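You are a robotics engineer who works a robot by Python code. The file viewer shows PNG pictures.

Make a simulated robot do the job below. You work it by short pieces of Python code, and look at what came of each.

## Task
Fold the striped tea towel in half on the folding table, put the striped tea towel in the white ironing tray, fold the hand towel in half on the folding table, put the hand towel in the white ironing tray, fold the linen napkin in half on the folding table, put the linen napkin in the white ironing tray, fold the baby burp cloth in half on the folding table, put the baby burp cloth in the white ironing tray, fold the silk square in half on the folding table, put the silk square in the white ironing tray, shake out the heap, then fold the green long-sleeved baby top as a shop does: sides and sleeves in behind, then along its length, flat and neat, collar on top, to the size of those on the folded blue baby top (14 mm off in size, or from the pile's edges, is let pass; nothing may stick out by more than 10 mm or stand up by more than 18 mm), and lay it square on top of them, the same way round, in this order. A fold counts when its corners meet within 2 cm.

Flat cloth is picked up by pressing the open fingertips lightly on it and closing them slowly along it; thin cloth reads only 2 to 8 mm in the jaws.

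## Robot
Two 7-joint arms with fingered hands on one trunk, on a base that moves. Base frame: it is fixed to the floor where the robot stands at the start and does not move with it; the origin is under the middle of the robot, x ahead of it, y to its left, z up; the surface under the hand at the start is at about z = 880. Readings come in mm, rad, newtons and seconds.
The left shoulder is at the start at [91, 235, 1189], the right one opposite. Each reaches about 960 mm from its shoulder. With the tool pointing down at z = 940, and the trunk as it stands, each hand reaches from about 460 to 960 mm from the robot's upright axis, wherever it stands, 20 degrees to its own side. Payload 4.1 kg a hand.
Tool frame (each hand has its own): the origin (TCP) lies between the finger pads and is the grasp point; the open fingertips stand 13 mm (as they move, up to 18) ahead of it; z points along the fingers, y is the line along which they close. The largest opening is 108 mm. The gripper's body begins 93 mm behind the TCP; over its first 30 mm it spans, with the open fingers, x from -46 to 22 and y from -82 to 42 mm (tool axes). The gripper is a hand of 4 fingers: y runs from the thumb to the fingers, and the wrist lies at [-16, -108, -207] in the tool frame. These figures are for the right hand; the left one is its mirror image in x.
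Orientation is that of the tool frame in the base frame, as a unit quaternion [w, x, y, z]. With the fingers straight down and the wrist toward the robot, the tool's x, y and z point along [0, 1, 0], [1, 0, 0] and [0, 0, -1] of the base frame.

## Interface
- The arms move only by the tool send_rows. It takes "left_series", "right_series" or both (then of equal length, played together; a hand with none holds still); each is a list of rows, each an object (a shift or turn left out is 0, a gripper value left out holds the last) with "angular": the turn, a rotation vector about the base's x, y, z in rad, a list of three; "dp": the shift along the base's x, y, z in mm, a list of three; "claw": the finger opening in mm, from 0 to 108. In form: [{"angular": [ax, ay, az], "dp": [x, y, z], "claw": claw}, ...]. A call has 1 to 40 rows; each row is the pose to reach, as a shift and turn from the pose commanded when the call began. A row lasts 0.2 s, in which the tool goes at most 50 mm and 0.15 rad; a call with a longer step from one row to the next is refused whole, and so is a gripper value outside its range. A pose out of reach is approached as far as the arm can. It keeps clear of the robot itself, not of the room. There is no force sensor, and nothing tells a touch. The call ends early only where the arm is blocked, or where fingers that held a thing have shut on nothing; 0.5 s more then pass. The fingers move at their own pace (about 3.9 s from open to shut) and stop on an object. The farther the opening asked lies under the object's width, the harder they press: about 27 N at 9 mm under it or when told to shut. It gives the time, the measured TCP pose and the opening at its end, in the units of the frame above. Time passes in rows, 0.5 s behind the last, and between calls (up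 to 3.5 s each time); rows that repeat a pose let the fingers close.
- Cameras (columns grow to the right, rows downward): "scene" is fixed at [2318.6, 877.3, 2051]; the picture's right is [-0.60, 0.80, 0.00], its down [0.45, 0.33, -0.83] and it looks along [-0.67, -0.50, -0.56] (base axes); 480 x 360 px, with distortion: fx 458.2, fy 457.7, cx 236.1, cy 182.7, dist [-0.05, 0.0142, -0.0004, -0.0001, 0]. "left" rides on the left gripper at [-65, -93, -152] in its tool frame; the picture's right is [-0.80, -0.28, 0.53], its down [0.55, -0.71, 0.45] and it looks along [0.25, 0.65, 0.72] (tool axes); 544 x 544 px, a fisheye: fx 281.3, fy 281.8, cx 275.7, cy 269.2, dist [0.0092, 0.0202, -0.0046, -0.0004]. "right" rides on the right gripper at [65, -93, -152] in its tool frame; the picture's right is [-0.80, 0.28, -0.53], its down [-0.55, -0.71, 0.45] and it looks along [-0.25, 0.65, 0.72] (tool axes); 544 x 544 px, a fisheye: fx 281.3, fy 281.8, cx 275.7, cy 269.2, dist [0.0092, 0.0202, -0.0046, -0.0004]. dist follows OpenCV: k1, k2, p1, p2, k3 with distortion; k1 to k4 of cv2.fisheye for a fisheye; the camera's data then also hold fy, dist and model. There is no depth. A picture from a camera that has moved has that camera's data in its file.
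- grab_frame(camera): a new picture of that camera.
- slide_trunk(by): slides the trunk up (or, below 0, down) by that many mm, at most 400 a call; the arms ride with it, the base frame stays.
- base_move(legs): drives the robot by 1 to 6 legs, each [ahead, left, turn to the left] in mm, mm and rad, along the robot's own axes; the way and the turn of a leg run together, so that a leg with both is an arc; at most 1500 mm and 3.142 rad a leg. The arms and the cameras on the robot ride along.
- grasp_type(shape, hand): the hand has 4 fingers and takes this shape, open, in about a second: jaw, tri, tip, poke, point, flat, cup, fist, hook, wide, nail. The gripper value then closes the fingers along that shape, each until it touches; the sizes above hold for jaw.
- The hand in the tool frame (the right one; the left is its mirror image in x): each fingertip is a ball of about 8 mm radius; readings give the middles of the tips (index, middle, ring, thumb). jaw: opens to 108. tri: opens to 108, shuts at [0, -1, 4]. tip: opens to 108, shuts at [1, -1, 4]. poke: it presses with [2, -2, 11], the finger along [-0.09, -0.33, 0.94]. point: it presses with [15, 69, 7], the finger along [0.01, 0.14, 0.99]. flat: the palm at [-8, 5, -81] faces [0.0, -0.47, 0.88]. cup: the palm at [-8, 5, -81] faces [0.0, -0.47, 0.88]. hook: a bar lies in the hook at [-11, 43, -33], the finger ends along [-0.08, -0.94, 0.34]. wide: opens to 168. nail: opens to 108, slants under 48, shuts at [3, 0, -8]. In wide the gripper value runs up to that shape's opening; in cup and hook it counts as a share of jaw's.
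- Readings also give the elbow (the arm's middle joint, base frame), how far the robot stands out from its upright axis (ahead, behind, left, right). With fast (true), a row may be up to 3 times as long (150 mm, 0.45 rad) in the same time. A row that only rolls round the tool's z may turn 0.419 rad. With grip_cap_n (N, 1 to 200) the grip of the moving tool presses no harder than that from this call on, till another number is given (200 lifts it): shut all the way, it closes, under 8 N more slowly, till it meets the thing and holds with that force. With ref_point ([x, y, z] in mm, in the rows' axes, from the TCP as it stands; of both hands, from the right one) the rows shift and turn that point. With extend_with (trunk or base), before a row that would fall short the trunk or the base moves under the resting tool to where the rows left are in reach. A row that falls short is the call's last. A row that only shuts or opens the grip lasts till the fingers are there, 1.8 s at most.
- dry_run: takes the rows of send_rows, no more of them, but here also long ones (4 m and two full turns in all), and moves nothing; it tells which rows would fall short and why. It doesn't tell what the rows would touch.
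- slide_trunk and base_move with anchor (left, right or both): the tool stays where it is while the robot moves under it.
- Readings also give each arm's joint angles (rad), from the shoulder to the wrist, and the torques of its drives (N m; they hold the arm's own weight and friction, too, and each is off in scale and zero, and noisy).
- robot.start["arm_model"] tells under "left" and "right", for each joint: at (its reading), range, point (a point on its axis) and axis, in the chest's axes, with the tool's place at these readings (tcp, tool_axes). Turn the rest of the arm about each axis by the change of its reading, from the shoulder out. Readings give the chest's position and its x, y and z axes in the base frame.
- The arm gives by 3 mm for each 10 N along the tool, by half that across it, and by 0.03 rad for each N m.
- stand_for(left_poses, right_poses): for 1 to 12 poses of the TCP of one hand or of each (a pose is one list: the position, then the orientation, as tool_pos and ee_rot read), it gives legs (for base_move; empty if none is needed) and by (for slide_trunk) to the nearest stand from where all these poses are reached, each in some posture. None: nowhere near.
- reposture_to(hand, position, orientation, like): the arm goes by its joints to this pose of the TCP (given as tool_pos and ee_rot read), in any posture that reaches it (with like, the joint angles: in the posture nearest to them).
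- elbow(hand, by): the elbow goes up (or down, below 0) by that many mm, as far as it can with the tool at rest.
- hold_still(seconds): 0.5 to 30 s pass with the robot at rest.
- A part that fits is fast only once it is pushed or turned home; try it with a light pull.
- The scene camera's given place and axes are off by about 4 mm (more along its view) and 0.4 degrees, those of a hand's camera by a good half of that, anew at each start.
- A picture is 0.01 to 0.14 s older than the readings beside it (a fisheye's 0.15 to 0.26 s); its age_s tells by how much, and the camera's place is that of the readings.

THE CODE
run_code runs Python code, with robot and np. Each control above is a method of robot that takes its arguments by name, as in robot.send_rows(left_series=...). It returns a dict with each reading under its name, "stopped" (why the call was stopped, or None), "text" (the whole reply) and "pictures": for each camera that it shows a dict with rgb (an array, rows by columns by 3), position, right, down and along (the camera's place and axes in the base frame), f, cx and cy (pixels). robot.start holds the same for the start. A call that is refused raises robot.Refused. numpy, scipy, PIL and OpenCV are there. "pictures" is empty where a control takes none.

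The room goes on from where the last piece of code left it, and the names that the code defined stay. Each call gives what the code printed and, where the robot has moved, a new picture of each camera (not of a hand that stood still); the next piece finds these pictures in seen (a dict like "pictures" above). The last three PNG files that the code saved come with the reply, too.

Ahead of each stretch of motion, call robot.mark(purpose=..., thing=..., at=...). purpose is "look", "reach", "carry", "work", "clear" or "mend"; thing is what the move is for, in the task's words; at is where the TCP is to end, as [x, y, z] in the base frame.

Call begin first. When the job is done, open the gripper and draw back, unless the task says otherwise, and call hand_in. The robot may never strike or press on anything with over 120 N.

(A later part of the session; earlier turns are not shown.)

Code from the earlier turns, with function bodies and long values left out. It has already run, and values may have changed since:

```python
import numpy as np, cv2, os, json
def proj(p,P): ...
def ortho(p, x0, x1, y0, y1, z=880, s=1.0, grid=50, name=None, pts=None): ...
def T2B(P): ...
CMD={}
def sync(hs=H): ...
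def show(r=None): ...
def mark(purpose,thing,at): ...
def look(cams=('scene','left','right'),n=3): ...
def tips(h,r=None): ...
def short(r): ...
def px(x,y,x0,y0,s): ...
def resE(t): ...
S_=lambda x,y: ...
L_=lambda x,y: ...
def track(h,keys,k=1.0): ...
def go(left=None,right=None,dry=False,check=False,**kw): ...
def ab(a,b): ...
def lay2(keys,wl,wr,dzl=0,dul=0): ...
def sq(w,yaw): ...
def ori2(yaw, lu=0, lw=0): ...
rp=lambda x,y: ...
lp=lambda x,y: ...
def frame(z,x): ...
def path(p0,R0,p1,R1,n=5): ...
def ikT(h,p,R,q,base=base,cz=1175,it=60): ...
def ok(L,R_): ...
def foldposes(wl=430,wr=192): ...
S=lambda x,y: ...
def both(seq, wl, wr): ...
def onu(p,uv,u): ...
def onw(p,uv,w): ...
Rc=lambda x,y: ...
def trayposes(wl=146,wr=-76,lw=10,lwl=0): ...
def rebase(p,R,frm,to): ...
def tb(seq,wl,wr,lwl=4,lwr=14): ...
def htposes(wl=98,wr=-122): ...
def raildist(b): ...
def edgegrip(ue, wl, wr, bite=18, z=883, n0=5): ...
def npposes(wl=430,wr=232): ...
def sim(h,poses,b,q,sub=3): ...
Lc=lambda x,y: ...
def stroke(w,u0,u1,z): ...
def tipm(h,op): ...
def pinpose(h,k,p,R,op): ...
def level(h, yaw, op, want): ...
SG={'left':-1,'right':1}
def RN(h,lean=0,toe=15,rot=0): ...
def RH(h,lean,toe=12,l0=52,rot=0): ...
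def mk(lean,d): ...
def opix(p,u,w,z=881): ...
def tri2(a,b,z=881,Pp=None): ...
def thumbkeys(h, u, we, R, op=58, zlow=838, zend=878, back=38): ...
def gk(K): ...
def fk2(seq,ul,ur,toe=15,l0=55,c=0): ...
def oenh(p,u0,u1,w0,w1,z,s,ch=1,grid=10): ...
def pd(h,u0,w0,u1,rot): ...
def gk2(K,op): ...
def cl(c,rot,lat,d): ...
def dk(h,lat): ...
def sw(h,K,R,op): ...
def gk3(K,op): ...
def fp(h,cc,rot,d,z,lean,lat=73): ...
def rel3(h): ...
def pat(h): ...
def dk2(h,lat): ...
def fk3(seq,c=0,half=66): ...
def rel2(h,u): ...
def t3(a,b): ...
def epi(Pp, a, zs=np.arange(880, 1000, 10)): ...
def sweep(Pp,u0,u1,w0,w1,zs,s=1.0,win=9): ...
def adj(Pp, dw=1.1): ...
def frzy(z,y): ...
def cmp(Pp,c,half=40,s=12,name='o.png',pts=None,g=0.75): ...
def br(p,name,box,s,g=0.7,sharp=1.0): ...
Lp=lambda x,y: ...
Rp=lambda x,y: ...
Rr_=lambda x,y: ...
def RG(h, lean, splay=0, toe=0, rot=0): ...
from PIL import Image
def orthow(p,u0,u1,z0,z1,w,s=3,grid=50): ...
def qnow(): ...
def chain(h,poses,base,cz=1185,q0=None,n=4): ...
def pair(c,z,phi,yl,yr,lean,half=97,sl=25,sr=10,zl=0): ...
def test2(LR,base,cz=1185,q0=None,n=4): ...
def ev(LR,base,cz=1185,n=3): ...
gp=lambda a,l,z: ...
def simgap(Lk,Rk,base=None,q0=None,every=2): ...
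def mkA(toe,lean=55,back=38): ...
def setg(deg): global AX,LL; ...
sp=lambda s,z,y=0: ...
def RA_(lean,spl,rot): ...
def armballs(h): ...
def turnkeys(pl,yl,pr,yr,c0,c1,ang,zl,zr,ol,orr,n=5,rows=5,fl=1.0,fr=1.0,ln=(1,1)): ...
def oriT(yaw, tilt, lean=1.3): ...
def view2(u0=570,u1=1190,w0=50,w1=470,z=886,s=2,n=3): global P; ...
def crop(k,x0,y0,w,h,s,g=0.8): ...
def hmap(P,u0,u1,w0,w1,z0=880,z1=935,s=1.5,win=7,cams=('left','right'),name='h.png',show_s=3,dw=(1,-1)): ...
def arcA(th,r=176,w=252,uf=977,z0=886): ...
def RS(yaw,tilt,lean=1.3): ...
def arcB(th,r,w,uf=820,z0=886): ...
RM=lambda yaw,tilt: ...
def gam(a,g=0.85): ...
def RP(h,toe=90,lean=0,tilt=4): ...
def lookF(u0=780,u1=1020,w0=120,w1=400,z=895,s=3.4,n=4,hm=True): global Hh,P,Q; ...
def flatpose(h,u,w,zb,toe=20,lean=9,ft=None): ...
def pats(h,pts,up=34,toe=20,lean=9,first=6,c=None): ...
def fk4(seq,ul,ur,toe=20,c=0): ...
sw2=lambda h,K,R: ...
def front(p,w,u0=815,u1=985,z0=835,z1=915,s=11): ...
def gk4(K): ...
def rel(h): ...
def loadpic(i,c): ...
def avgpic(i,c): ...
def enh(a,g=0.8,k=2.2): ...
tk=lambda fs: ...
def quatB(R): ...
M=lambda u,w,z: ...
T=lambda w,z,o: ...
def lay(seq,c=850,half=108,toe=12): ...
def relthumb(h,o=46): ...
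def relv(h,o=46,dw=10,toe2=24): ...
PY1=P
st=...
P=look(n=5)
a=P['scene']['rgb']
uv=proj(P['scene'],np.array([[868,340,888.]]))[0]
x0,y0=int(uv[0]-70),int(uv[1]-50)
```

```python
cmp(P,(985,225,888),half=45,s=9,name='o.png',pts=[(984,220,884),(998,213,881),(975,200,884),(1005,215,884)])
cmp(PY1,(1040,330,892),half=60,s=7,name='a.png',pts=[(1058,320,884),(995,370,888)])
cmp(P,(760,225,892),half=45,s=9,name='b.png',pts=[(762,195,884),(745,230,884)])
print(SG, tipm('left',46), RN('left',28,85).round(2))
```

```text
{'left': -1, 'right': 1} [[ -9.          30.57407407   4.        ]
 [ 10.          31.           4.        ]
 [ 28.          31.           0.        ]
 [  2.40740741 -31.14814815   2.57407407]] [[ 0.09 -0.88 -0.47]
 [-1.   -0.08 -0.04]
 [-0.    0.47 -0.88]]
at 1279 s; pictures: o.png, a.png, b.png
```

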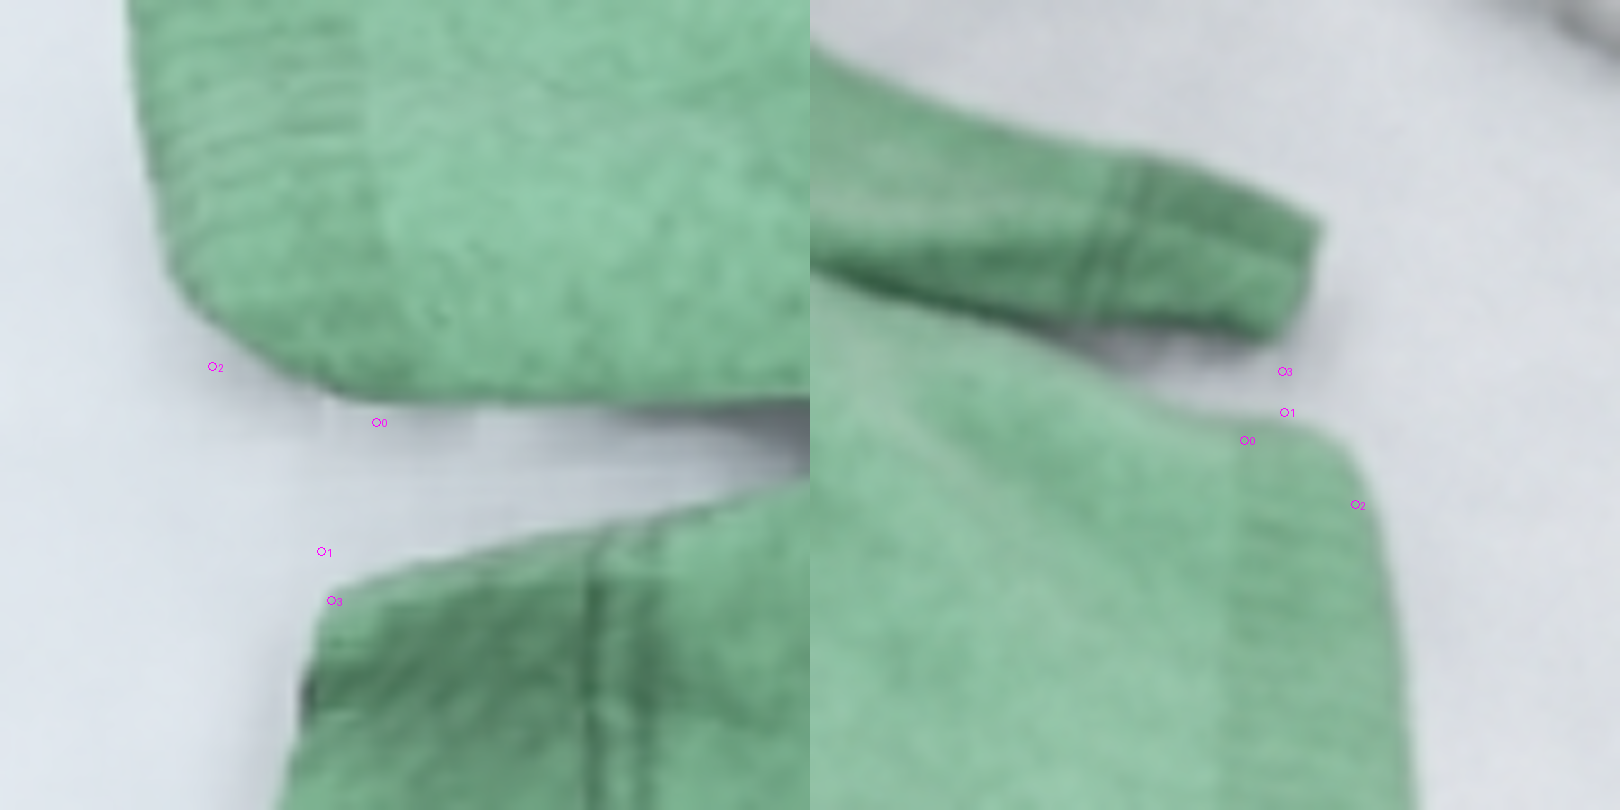

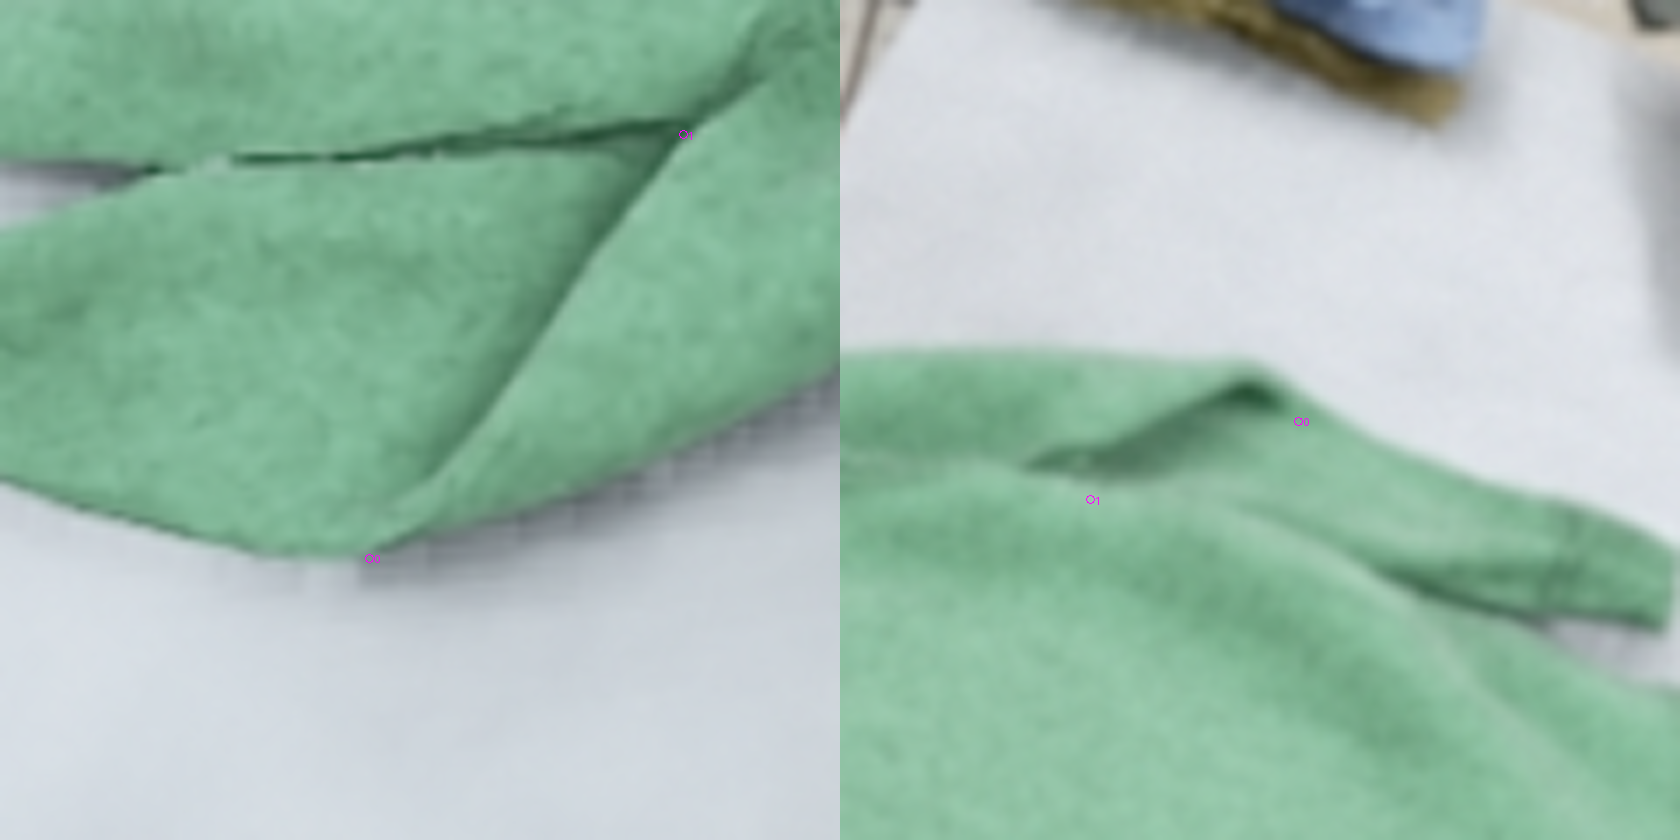

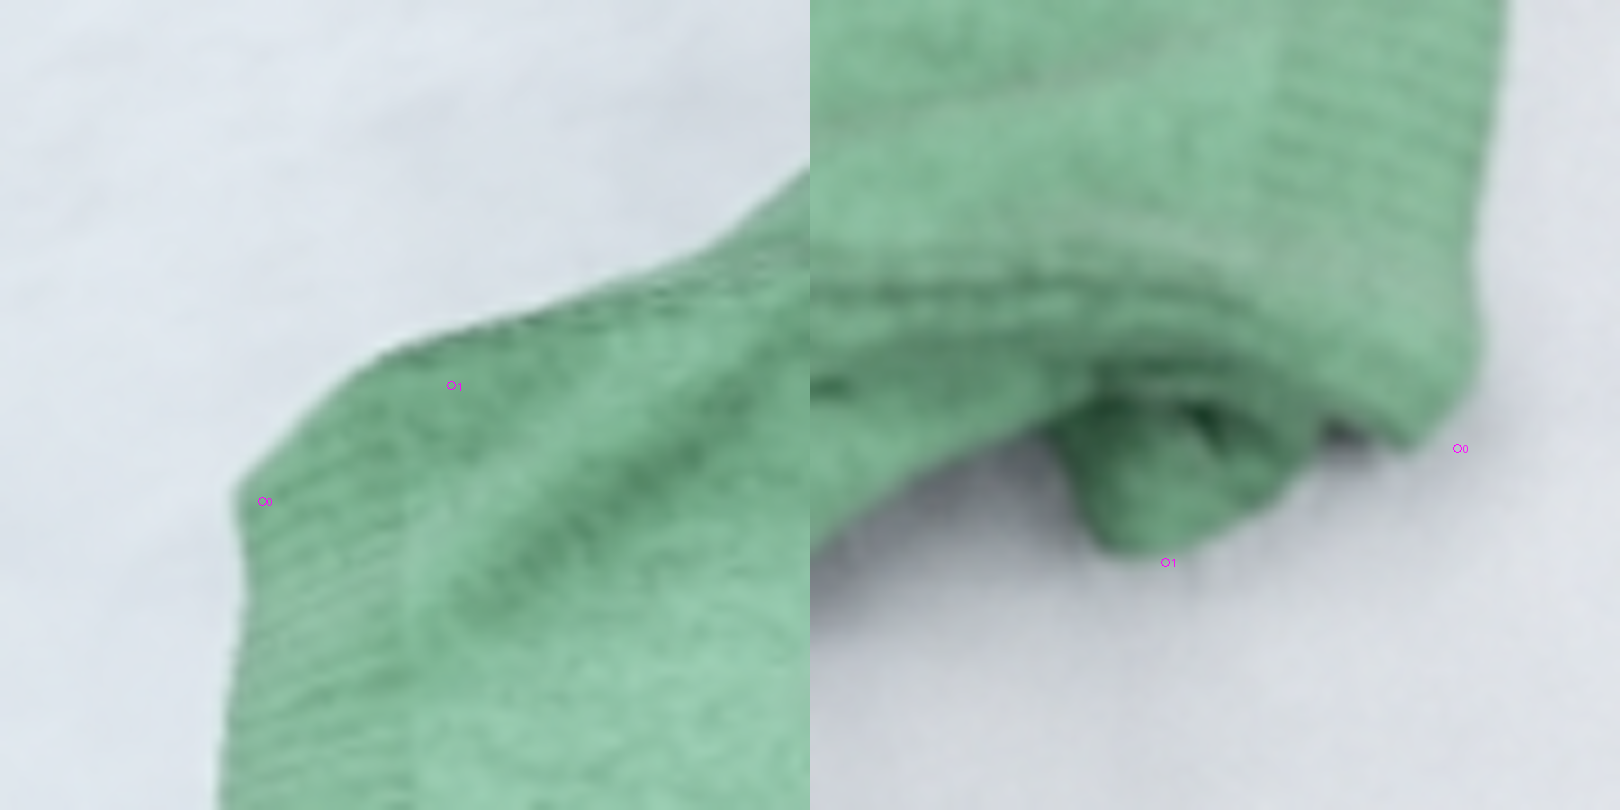

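```python
def scoop(h,p0,p1,R,op=46,n0=8,up=34,zt=889.3,nclose=10):
    # the thumb comes down outside an edge, slides under it, the fingers close over it
    T=lambda p,z,o: pinpose(h,3,(p[0],p[1],z),R,o)
    p0=np.array(p0,float); p1=np.array(p1,float); d=(p1-p0)/np.linalg.norm(p1-p0)
    return [(n0,T(p0-4*d,zt+up,op),R,op),(3,T(p0,zt,op),None,op),(3,T(p1-3*d,zt,op-10),None,op-10),(nclose-2,T(p1,zt,0),None,0),(3,None,None,0)]
R=RN('left',28,85)
K=scoop('left',(997,215),(973,217),R,n0=7)
print(ok(K,None), simgap(K,None), K[3][1])
arc=[(3,(961,218,914),RN('left',20,85),0),(3,(941,221,928),RN('left',4,85),0),(3,(920,224,921),RN('left',-12,85),0),(3,(910,225,906),RN('left',-25,85),0)]
print(ok(K+arc,None), simgap(K+arc,None))
mark('reach','green baby top, hem corner',K[3][1])
r=go(K,None,check=True,grip_cap_n=10)
print(tips('left').round(1))
P=look(('left','right'),n=2); cmp(P,(970,220,895),half=60,s=7,name='o.png')
```

```text
OK ('err', 0, 'mg', np.float64(0.81), 'min gap', 203, 'lowest elbow', 1049) [966.57392159 215.43397115 896.17408684]
OK ('err', 0, 'mg', np.float64(0.63), 'min gap', 102, 'lowest elbow', 1049)
t 1284.7 stopped None base [881.1 951.1 -90.1] chest z 1193.4
  left [966.1 215.6 896.1] off cmd [-0.5  0.2 -0.1] rot 0.006 open 9.8 q [ 1.03  0.68 -0.83  1.17  2.16 -1.02 -1.2 ]
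  right [ 699.7  169.8 1004.7] off cmd [-0.7 -0.3 -0.1] rot 0.002 open 11.3 q [ 1.37  0.9  -1.17  1.34  1.84 -0.96 -0.42]
[[956.2 222.4 896.9]
 [955.9 204.6 898.4]
 [962.1 186.7 899.7]
 [969.9 218.2 891.8]]
at 1285 s; pictures: scene, left, o.png
```

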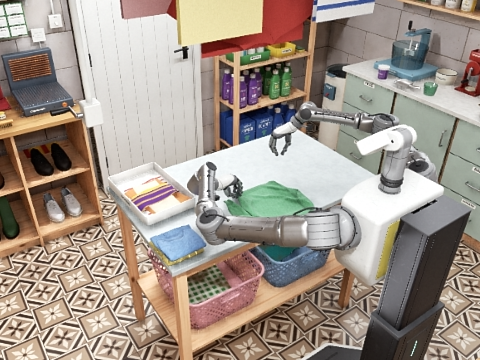

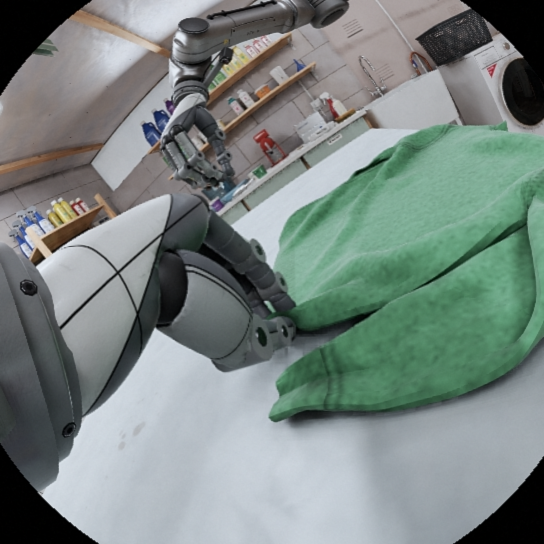

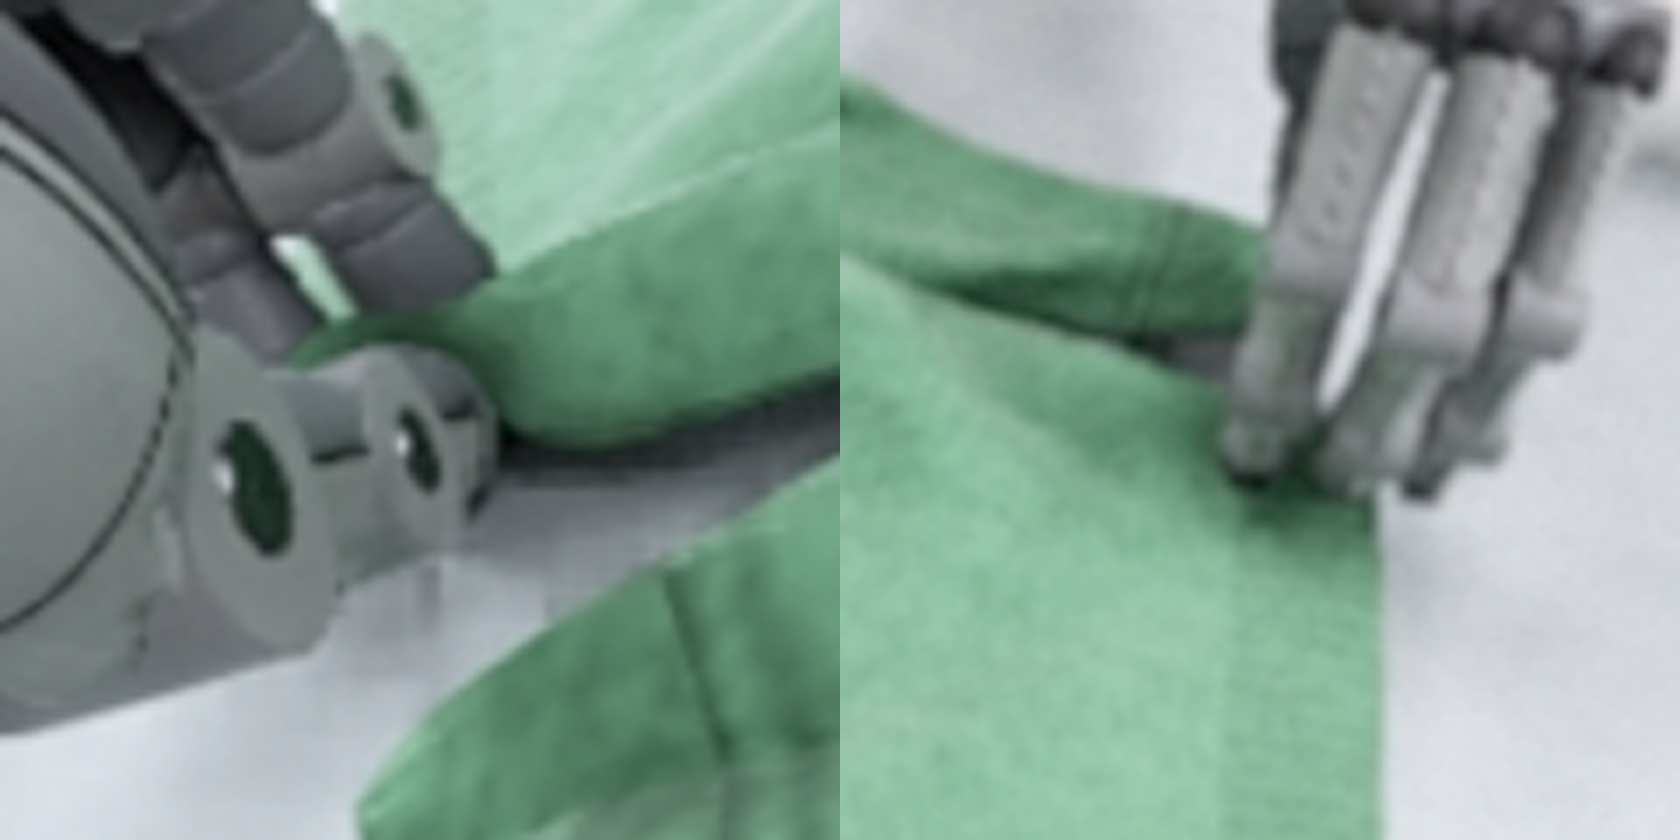

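```python
mark('work','green baby top, side fold at the hem',(941,220,925))
r=go([(3,(959,217,913),RN('left',20,85),0),(3,(941,220,924),RN('left',4,85),0)],None,check=True)
P=look(('left','right'),n=2); cmp(P,(945,235,905),half=75,s=5.5,name='o.png')
Image.fromarray(gam(np.hstack([ortho(P[k],820,1080,160,500,888,2.3,grid=20) for k in('left','right')]))).save('a.png')
```

```text
t 1286.6 stopped None base [881.1 951.1 -90.1] chest z 1192.2
  left [940.8 220.4 924.3] off cmd [-0.2  0.4  0.3] rot 0.005 open 6.1 q [ 1.29  0.69 -1.14  1.32  1.9  -1.01 -0.76]
  right [ 699.2  169.6 1004.5] off cmd [-1.2 -0.5 -0.3] rot 0.002 open 11.3 q [ 1.37  0.9  -1.17  1.34  1.84 -0.96 -0.42]
at 1287 s; pictures: scene, left, o.png, a.png
```

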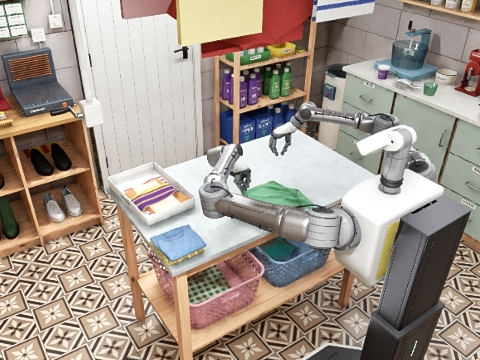

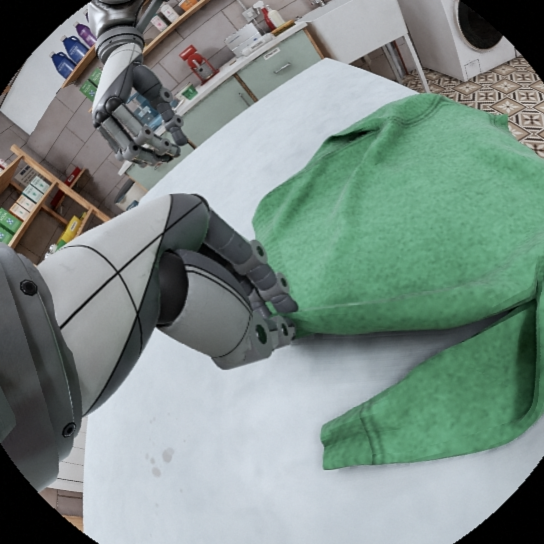

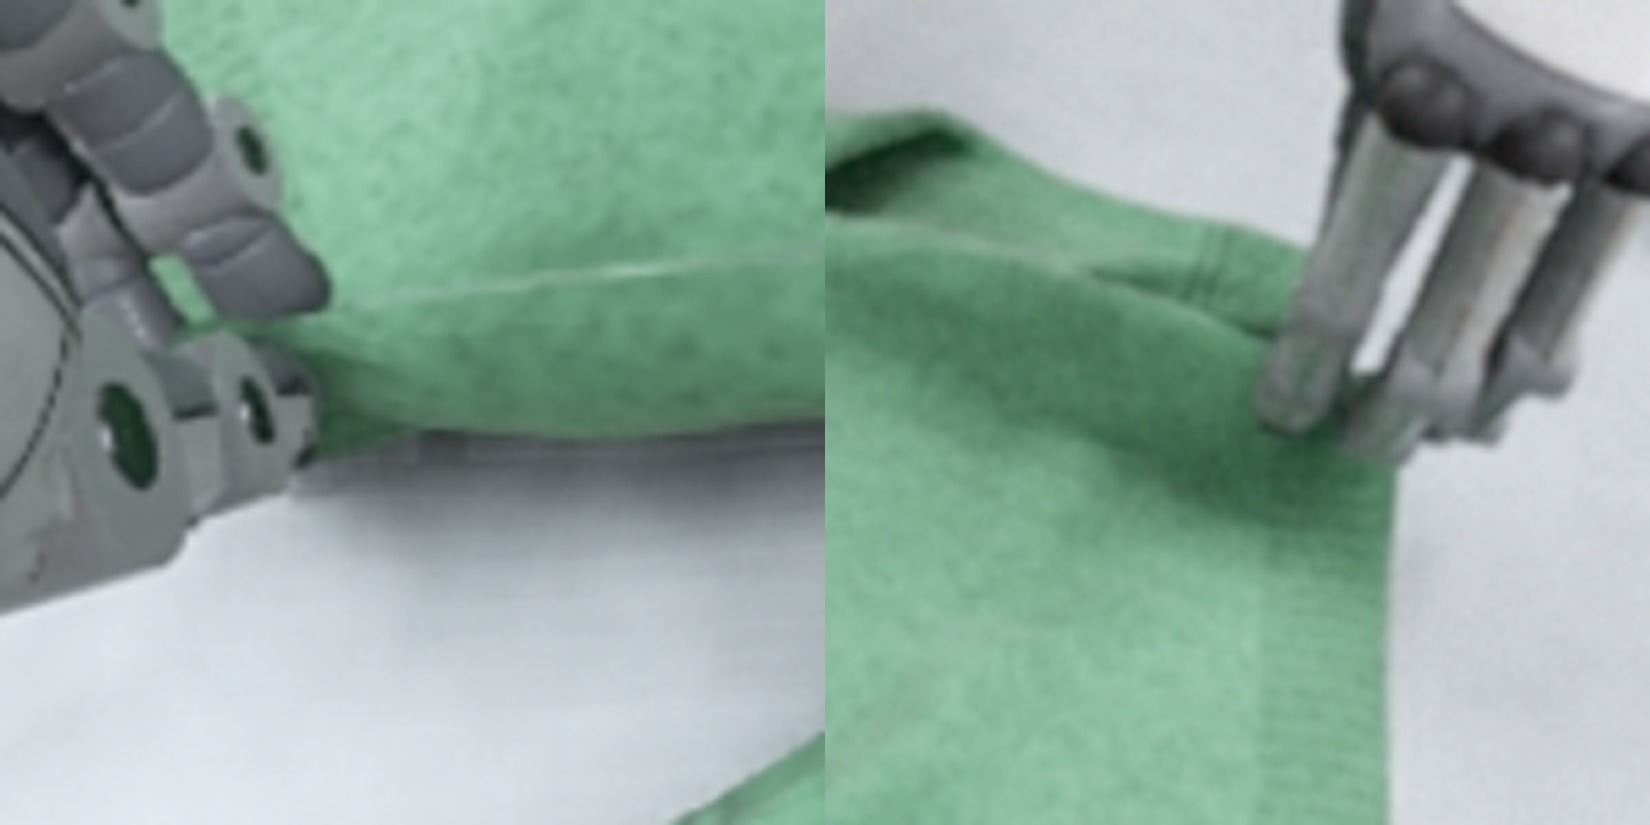

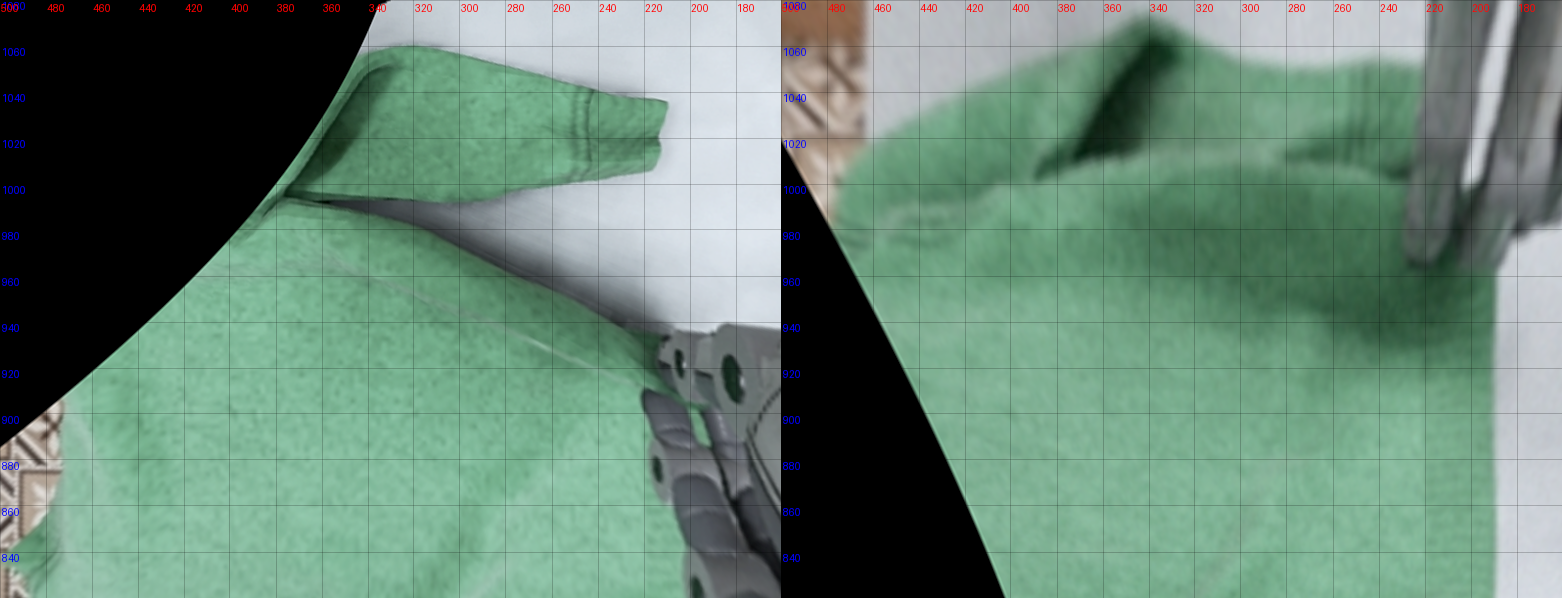

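```python
mark('work','green baby top, side fold at the hem',(914,222,908))
r=go([(3,(924,221,919),RN('left',-12,85),0),(3,(914,222,907),RN('left',-27,85),0)],None,check=True)
P=look(('left','right'),n=2); cmp(P,(935,240,900),half=75,s=5.5,name='o.png')
Image.fromarray(gam(np.hstack([ortho(P[k],820,1080,160,500,888,2.3,grid=20) for k in('left','right')]))).save('a.png')
```

```text
t 1289.2 stopped None base [881.1 951.1 -90.1] chest z 1193.9
  left [914.1 222.7 906.4] off cmd [ 0.1  0.7 -0.6] rot 0.004 open 6.2 q [ 1.5   0.42 -1.42  1.1   1.7  -1.26 -0.53]
  right [ 698.9  169.8 1004.6] off cmd [-1.5 -0.3 -0.2] rot 0.002 open 11.3 q [ 1.36  0.9  -1.17  1.34  1.83 -0.96 -0.42]
at 1289 s; pictures: scene, left, o.png, a.png
```

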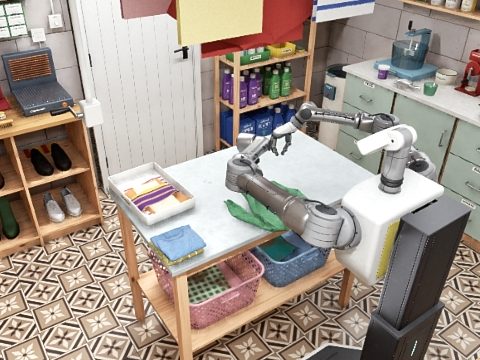

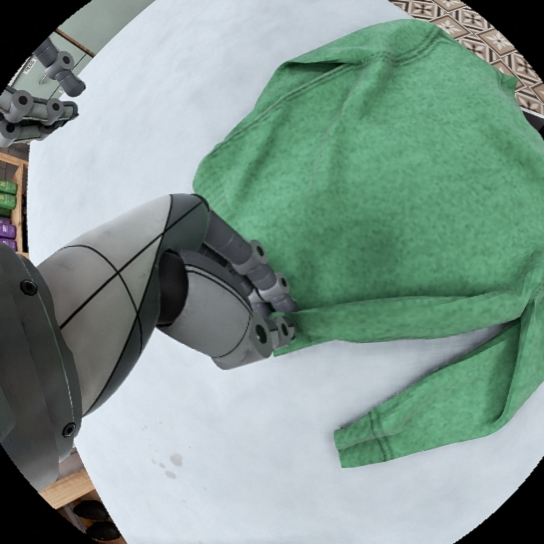

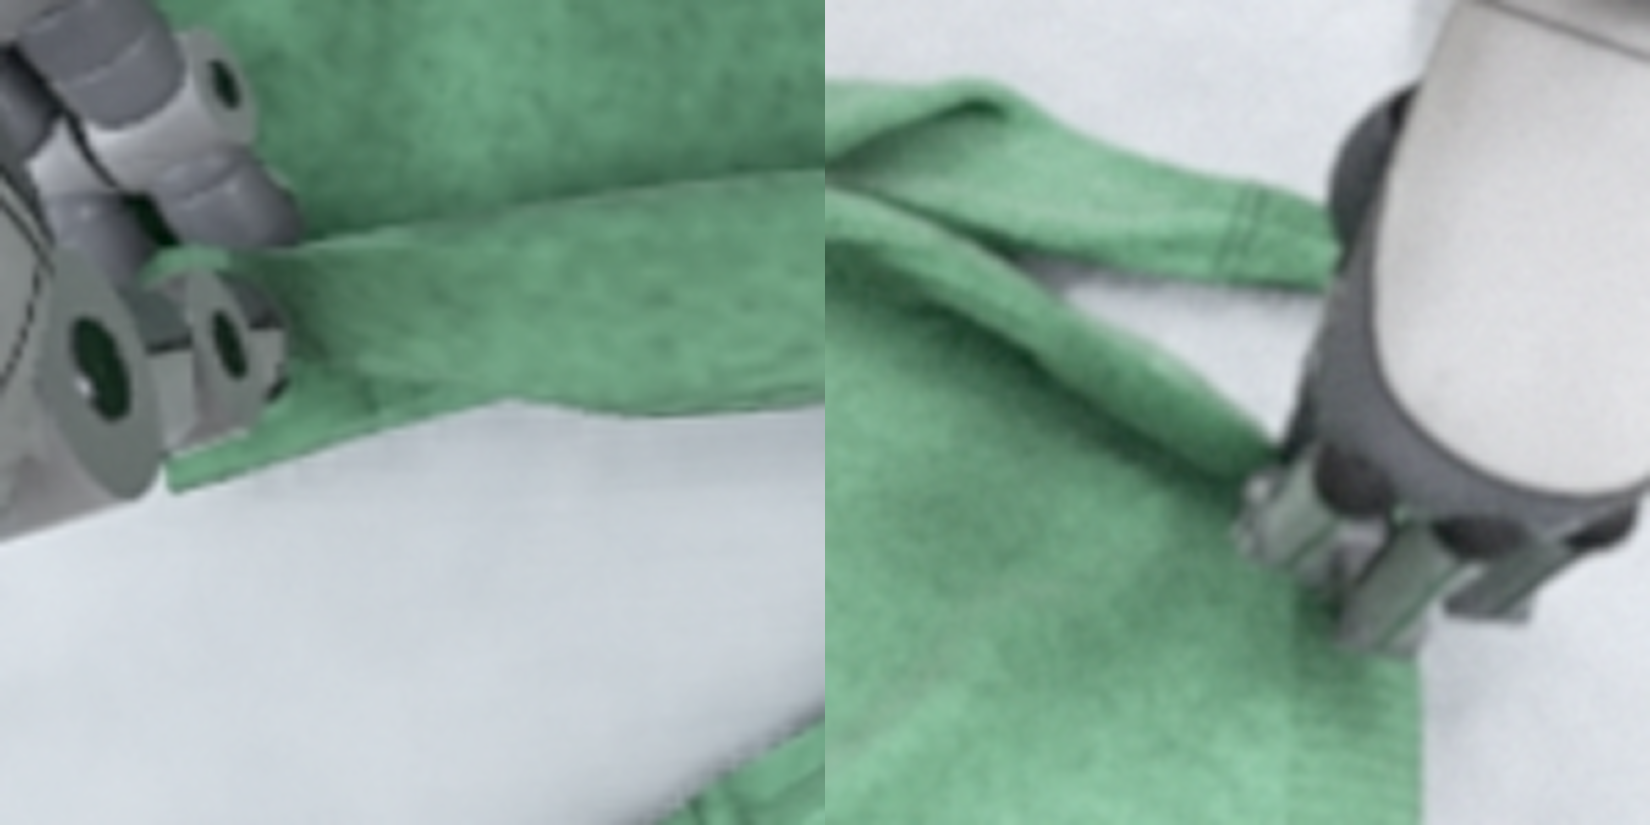

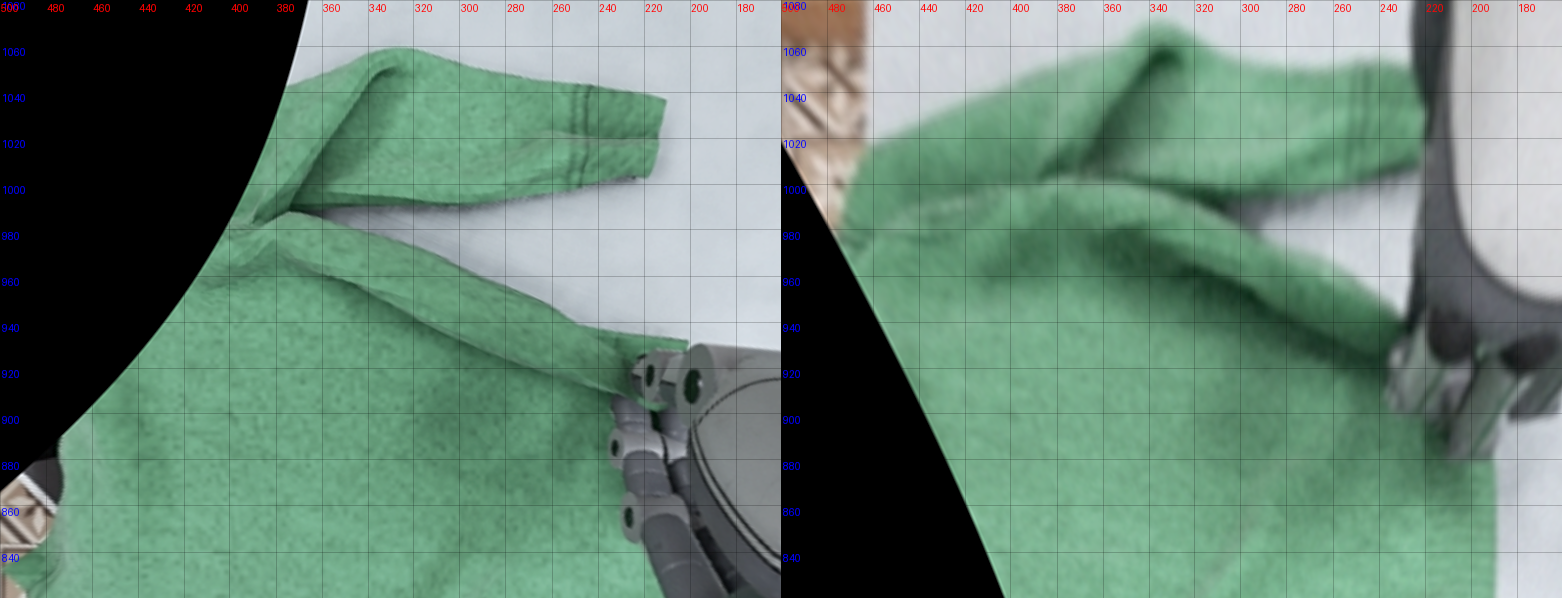

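```python
h='left'; p,R0=CMD[h]; m=p+R0@tipm(h,6)[1]; o=44
q=pinpose(h,1,m+[-8,0,1],R0,o)
mark('clear','green baby top',q+[12,-8,40])
r=go([(7,q,R0,o),(1,None,None,o),(4,q+[12,-8,42],RN(h,0,85),o)],None,check=True)
P=look(('left','right'),n=3); cmp(P,(935,250,900),half=75,s=5.5,name='o.png')
Image.fromarray(gam(np.hstack([ortho(P[k],820,1080,160,500,895,2.3,grid=20) for k in('left','right')]))).save('a.png')
```

```text
t 1292.8 stopped None base [881.1 951.1 -90.1] chest z 1190.5
  left [934.9 216.1 958.4] off cmd [ 0.1  0.7 -0.2] rot 0.004 open 41.0 q [ 1.38  0.68 -1.17  1.3   1.89 -1.07 -0.7 ]
  right [ 699.7  169.8 1004.7] off cmd [-0.7 -0.3 -0.1] rot 0.002 open 11.3 q [ 1.37  0.9  -1.17  1.34  1.84 -0.96 -0.42]
at 1293 s; pictures: scene, left, o.png, a.png
```

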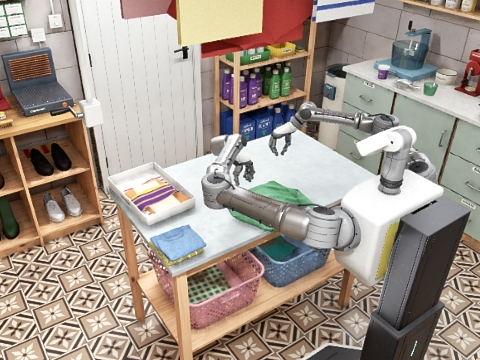

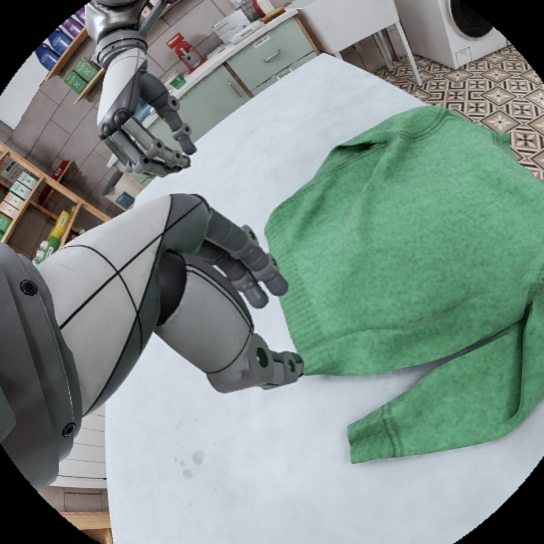

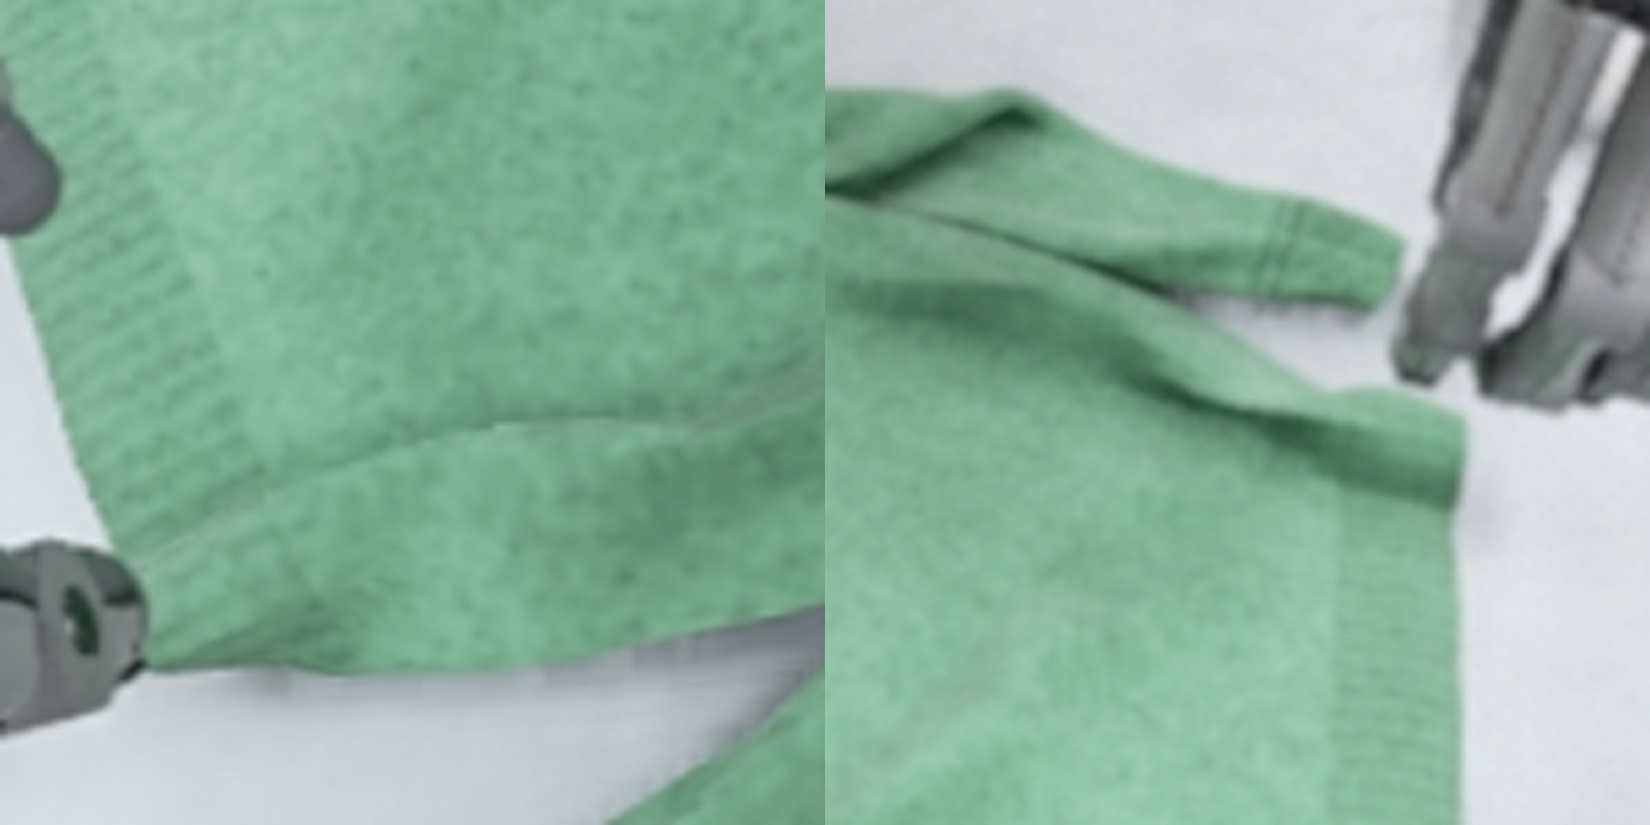

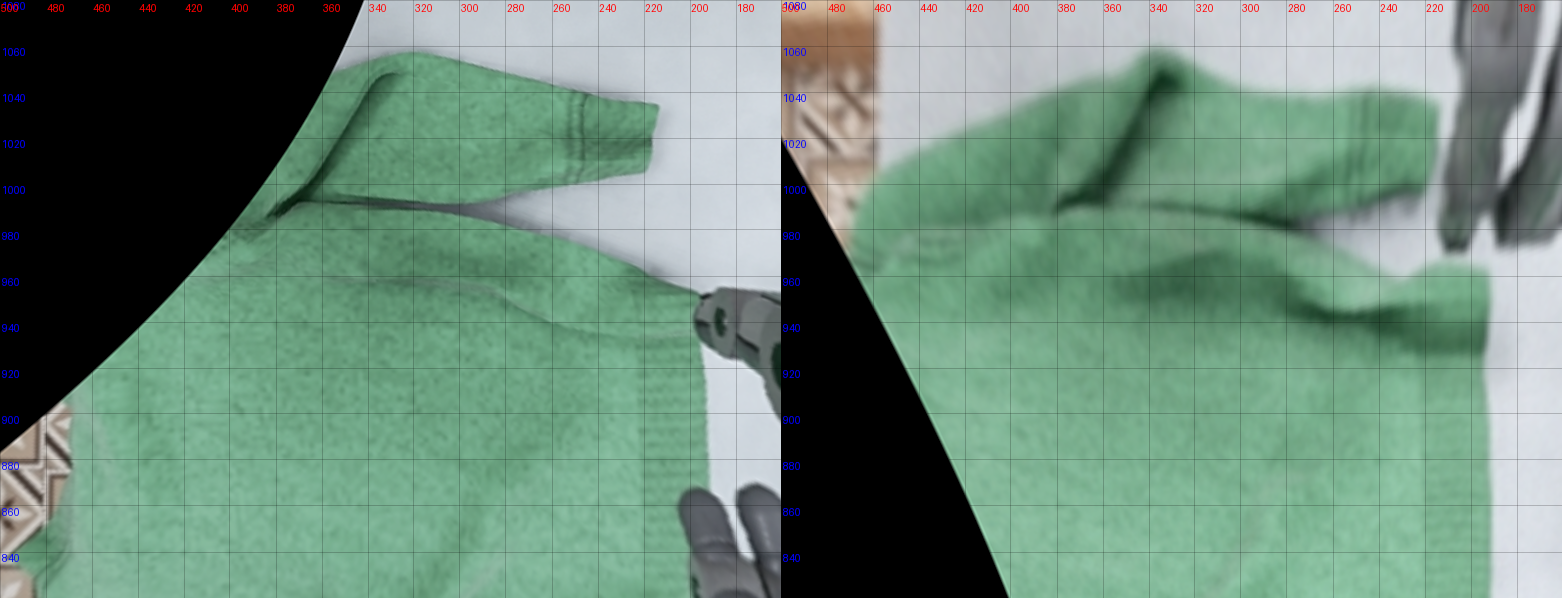

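```python
R=RN('left',28,85)
K=scoop('left',(1069,346),(1041,347),R,op=50,n0=7,up=38)
K[0]=(7,K[0][1],R,50)
arc=[(3,(1022,346,935),RN('left',24,85),0),(3,(985,346,972),RN('left',14,85),0),(3,(935,346,980),RN('left',0,85),0),(3,(890,346,958),RN('left',-14,85),0),(3,(860,346,922),RN('left',-25,85),0)]
print(ok(K+arc,None), simgap(K+arc,None), K[3][1])
mark('reach','green baby top, sleeve',K[3][1])
r=go(K,None,check=True,grip_cap_n=10)
print(tips('left').round(1))
P=look(('left','right'),n=2); cmp(P,(1035,345,898),half=60,s=7,name='o.png')
```

```text
OK ('err', 0, 'mg', np.float64(0.6), 'min gap', 140, 'lowest elbow', 1041) [1034.57392159  345.43397115  896.17408684]
t 1299.1 stopped None base [881.1 951.1 -90.1] chest z 1192.2
  left [1035.3  346.1  895.9] off cmd [ 0.7  0.7 -0.3] rot 0.005 open 7.9 q [ 0.81  1.06 -0.86  1.75  2.24 -0.81 -1.12]
  right [ 700.1  169.9 1005. ] off cmd [-0.3 -0.2  0.2] rot 0.003 open 11.3 q [ 1.37  0.9  -1.17  1.34  1.84 -0.96 -0.43]
[[1025.7  354.7  897.7]
 [1026.6  335.3  897.8]
 [1031.7  318.8  899.2]
 [1039.1  348.3  893.3]]
at 1299 s; pictures: scene, left, o.png
```

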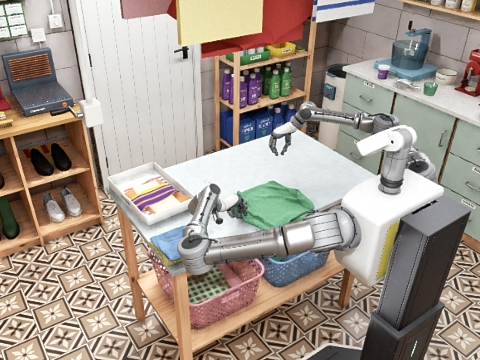

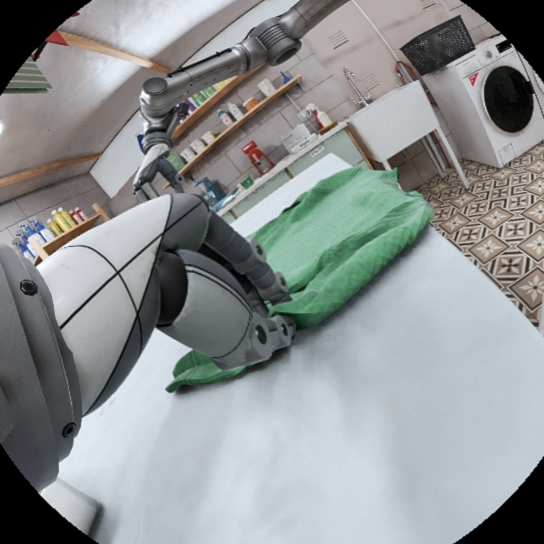

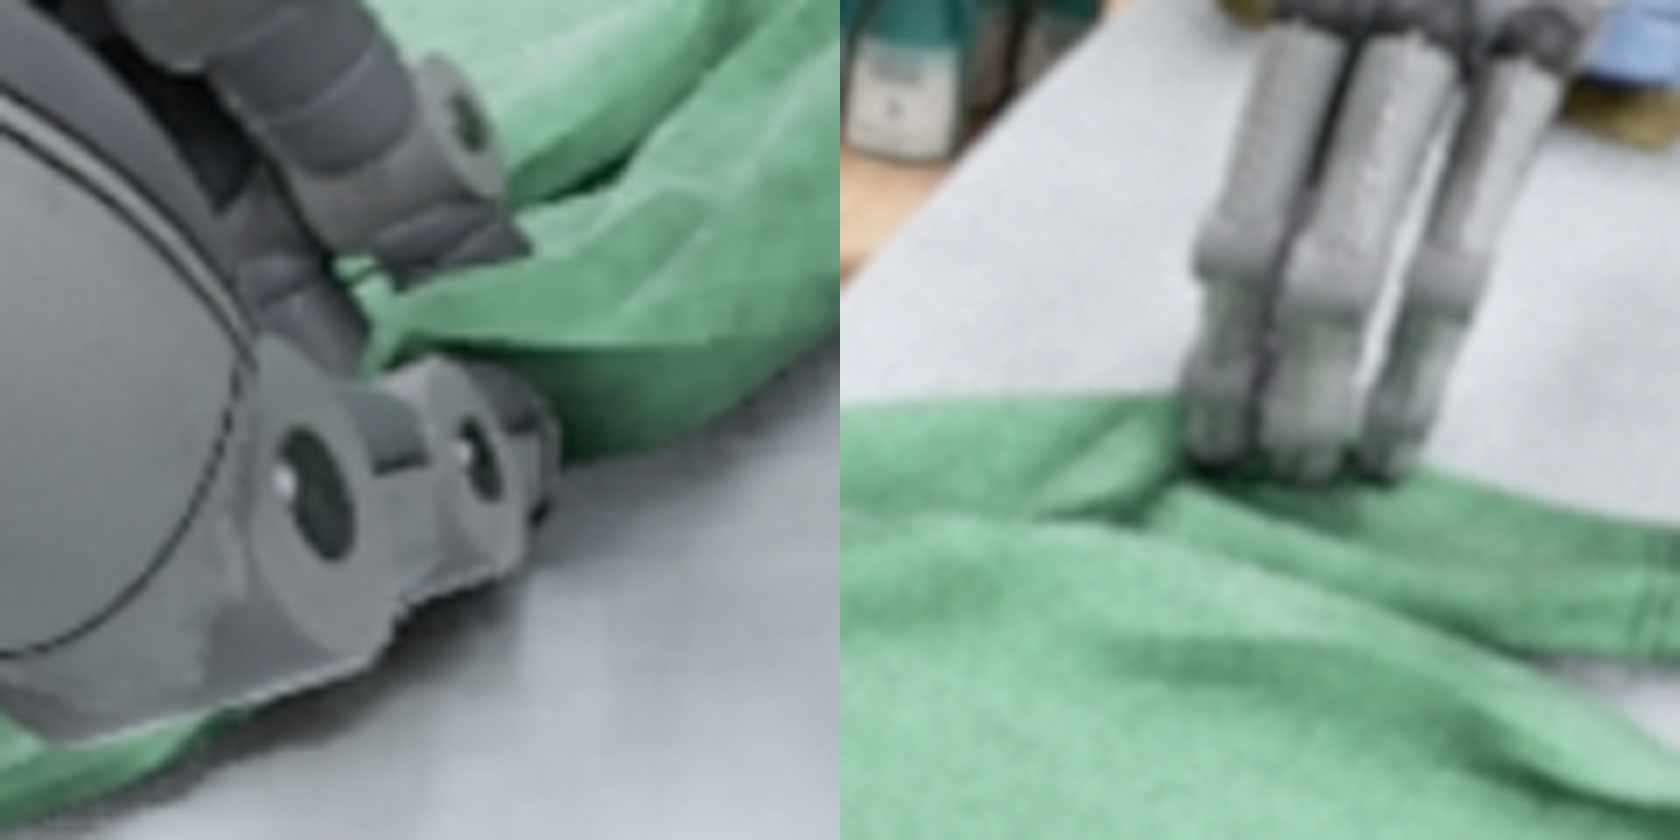

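```python
mark('work','green baby top, side and sleeve fold',(925,346,982))
r=go([(3,(1024,346,935),RN('left',24,85),0),(3,(985,346,976),RN('left',14,85),0),(3,(925,346,982),RN('left',-2,85),0)],None,check=True)
P=look(('left','right','scene'),n=2)
Image.fromarray(np.hstack([P['left']['rgb'],P['right']['rgb']])).save('b.png')
Image.fromarray(gam(np.hstack([ortho(P[k],700,1080,160,520,886,2.2,grid=20) for k in('left','right')]))).save('a.png')
```

```text
t 1301.6 stopped None base [881.1 951.1 -90.1] chest z 1193.6
  left [924.8 346.3 982.6] off cmd [-0.2  0.3  0.6] rot 0.005 open 4.7 q [ 1.4   0.91 -1.27  1.91  1.72 -0.92 -0.25]
  right [ 699.9  170.2 1005.2] off cmd [-0.5  0.   0.4] rot 0.003 open 11.3 q [ 1.36  0.9  -1.17  1.34  1.84 -0.96 -0.42]
at 1302 s; pictures: scene, left, b.png, a.png
```

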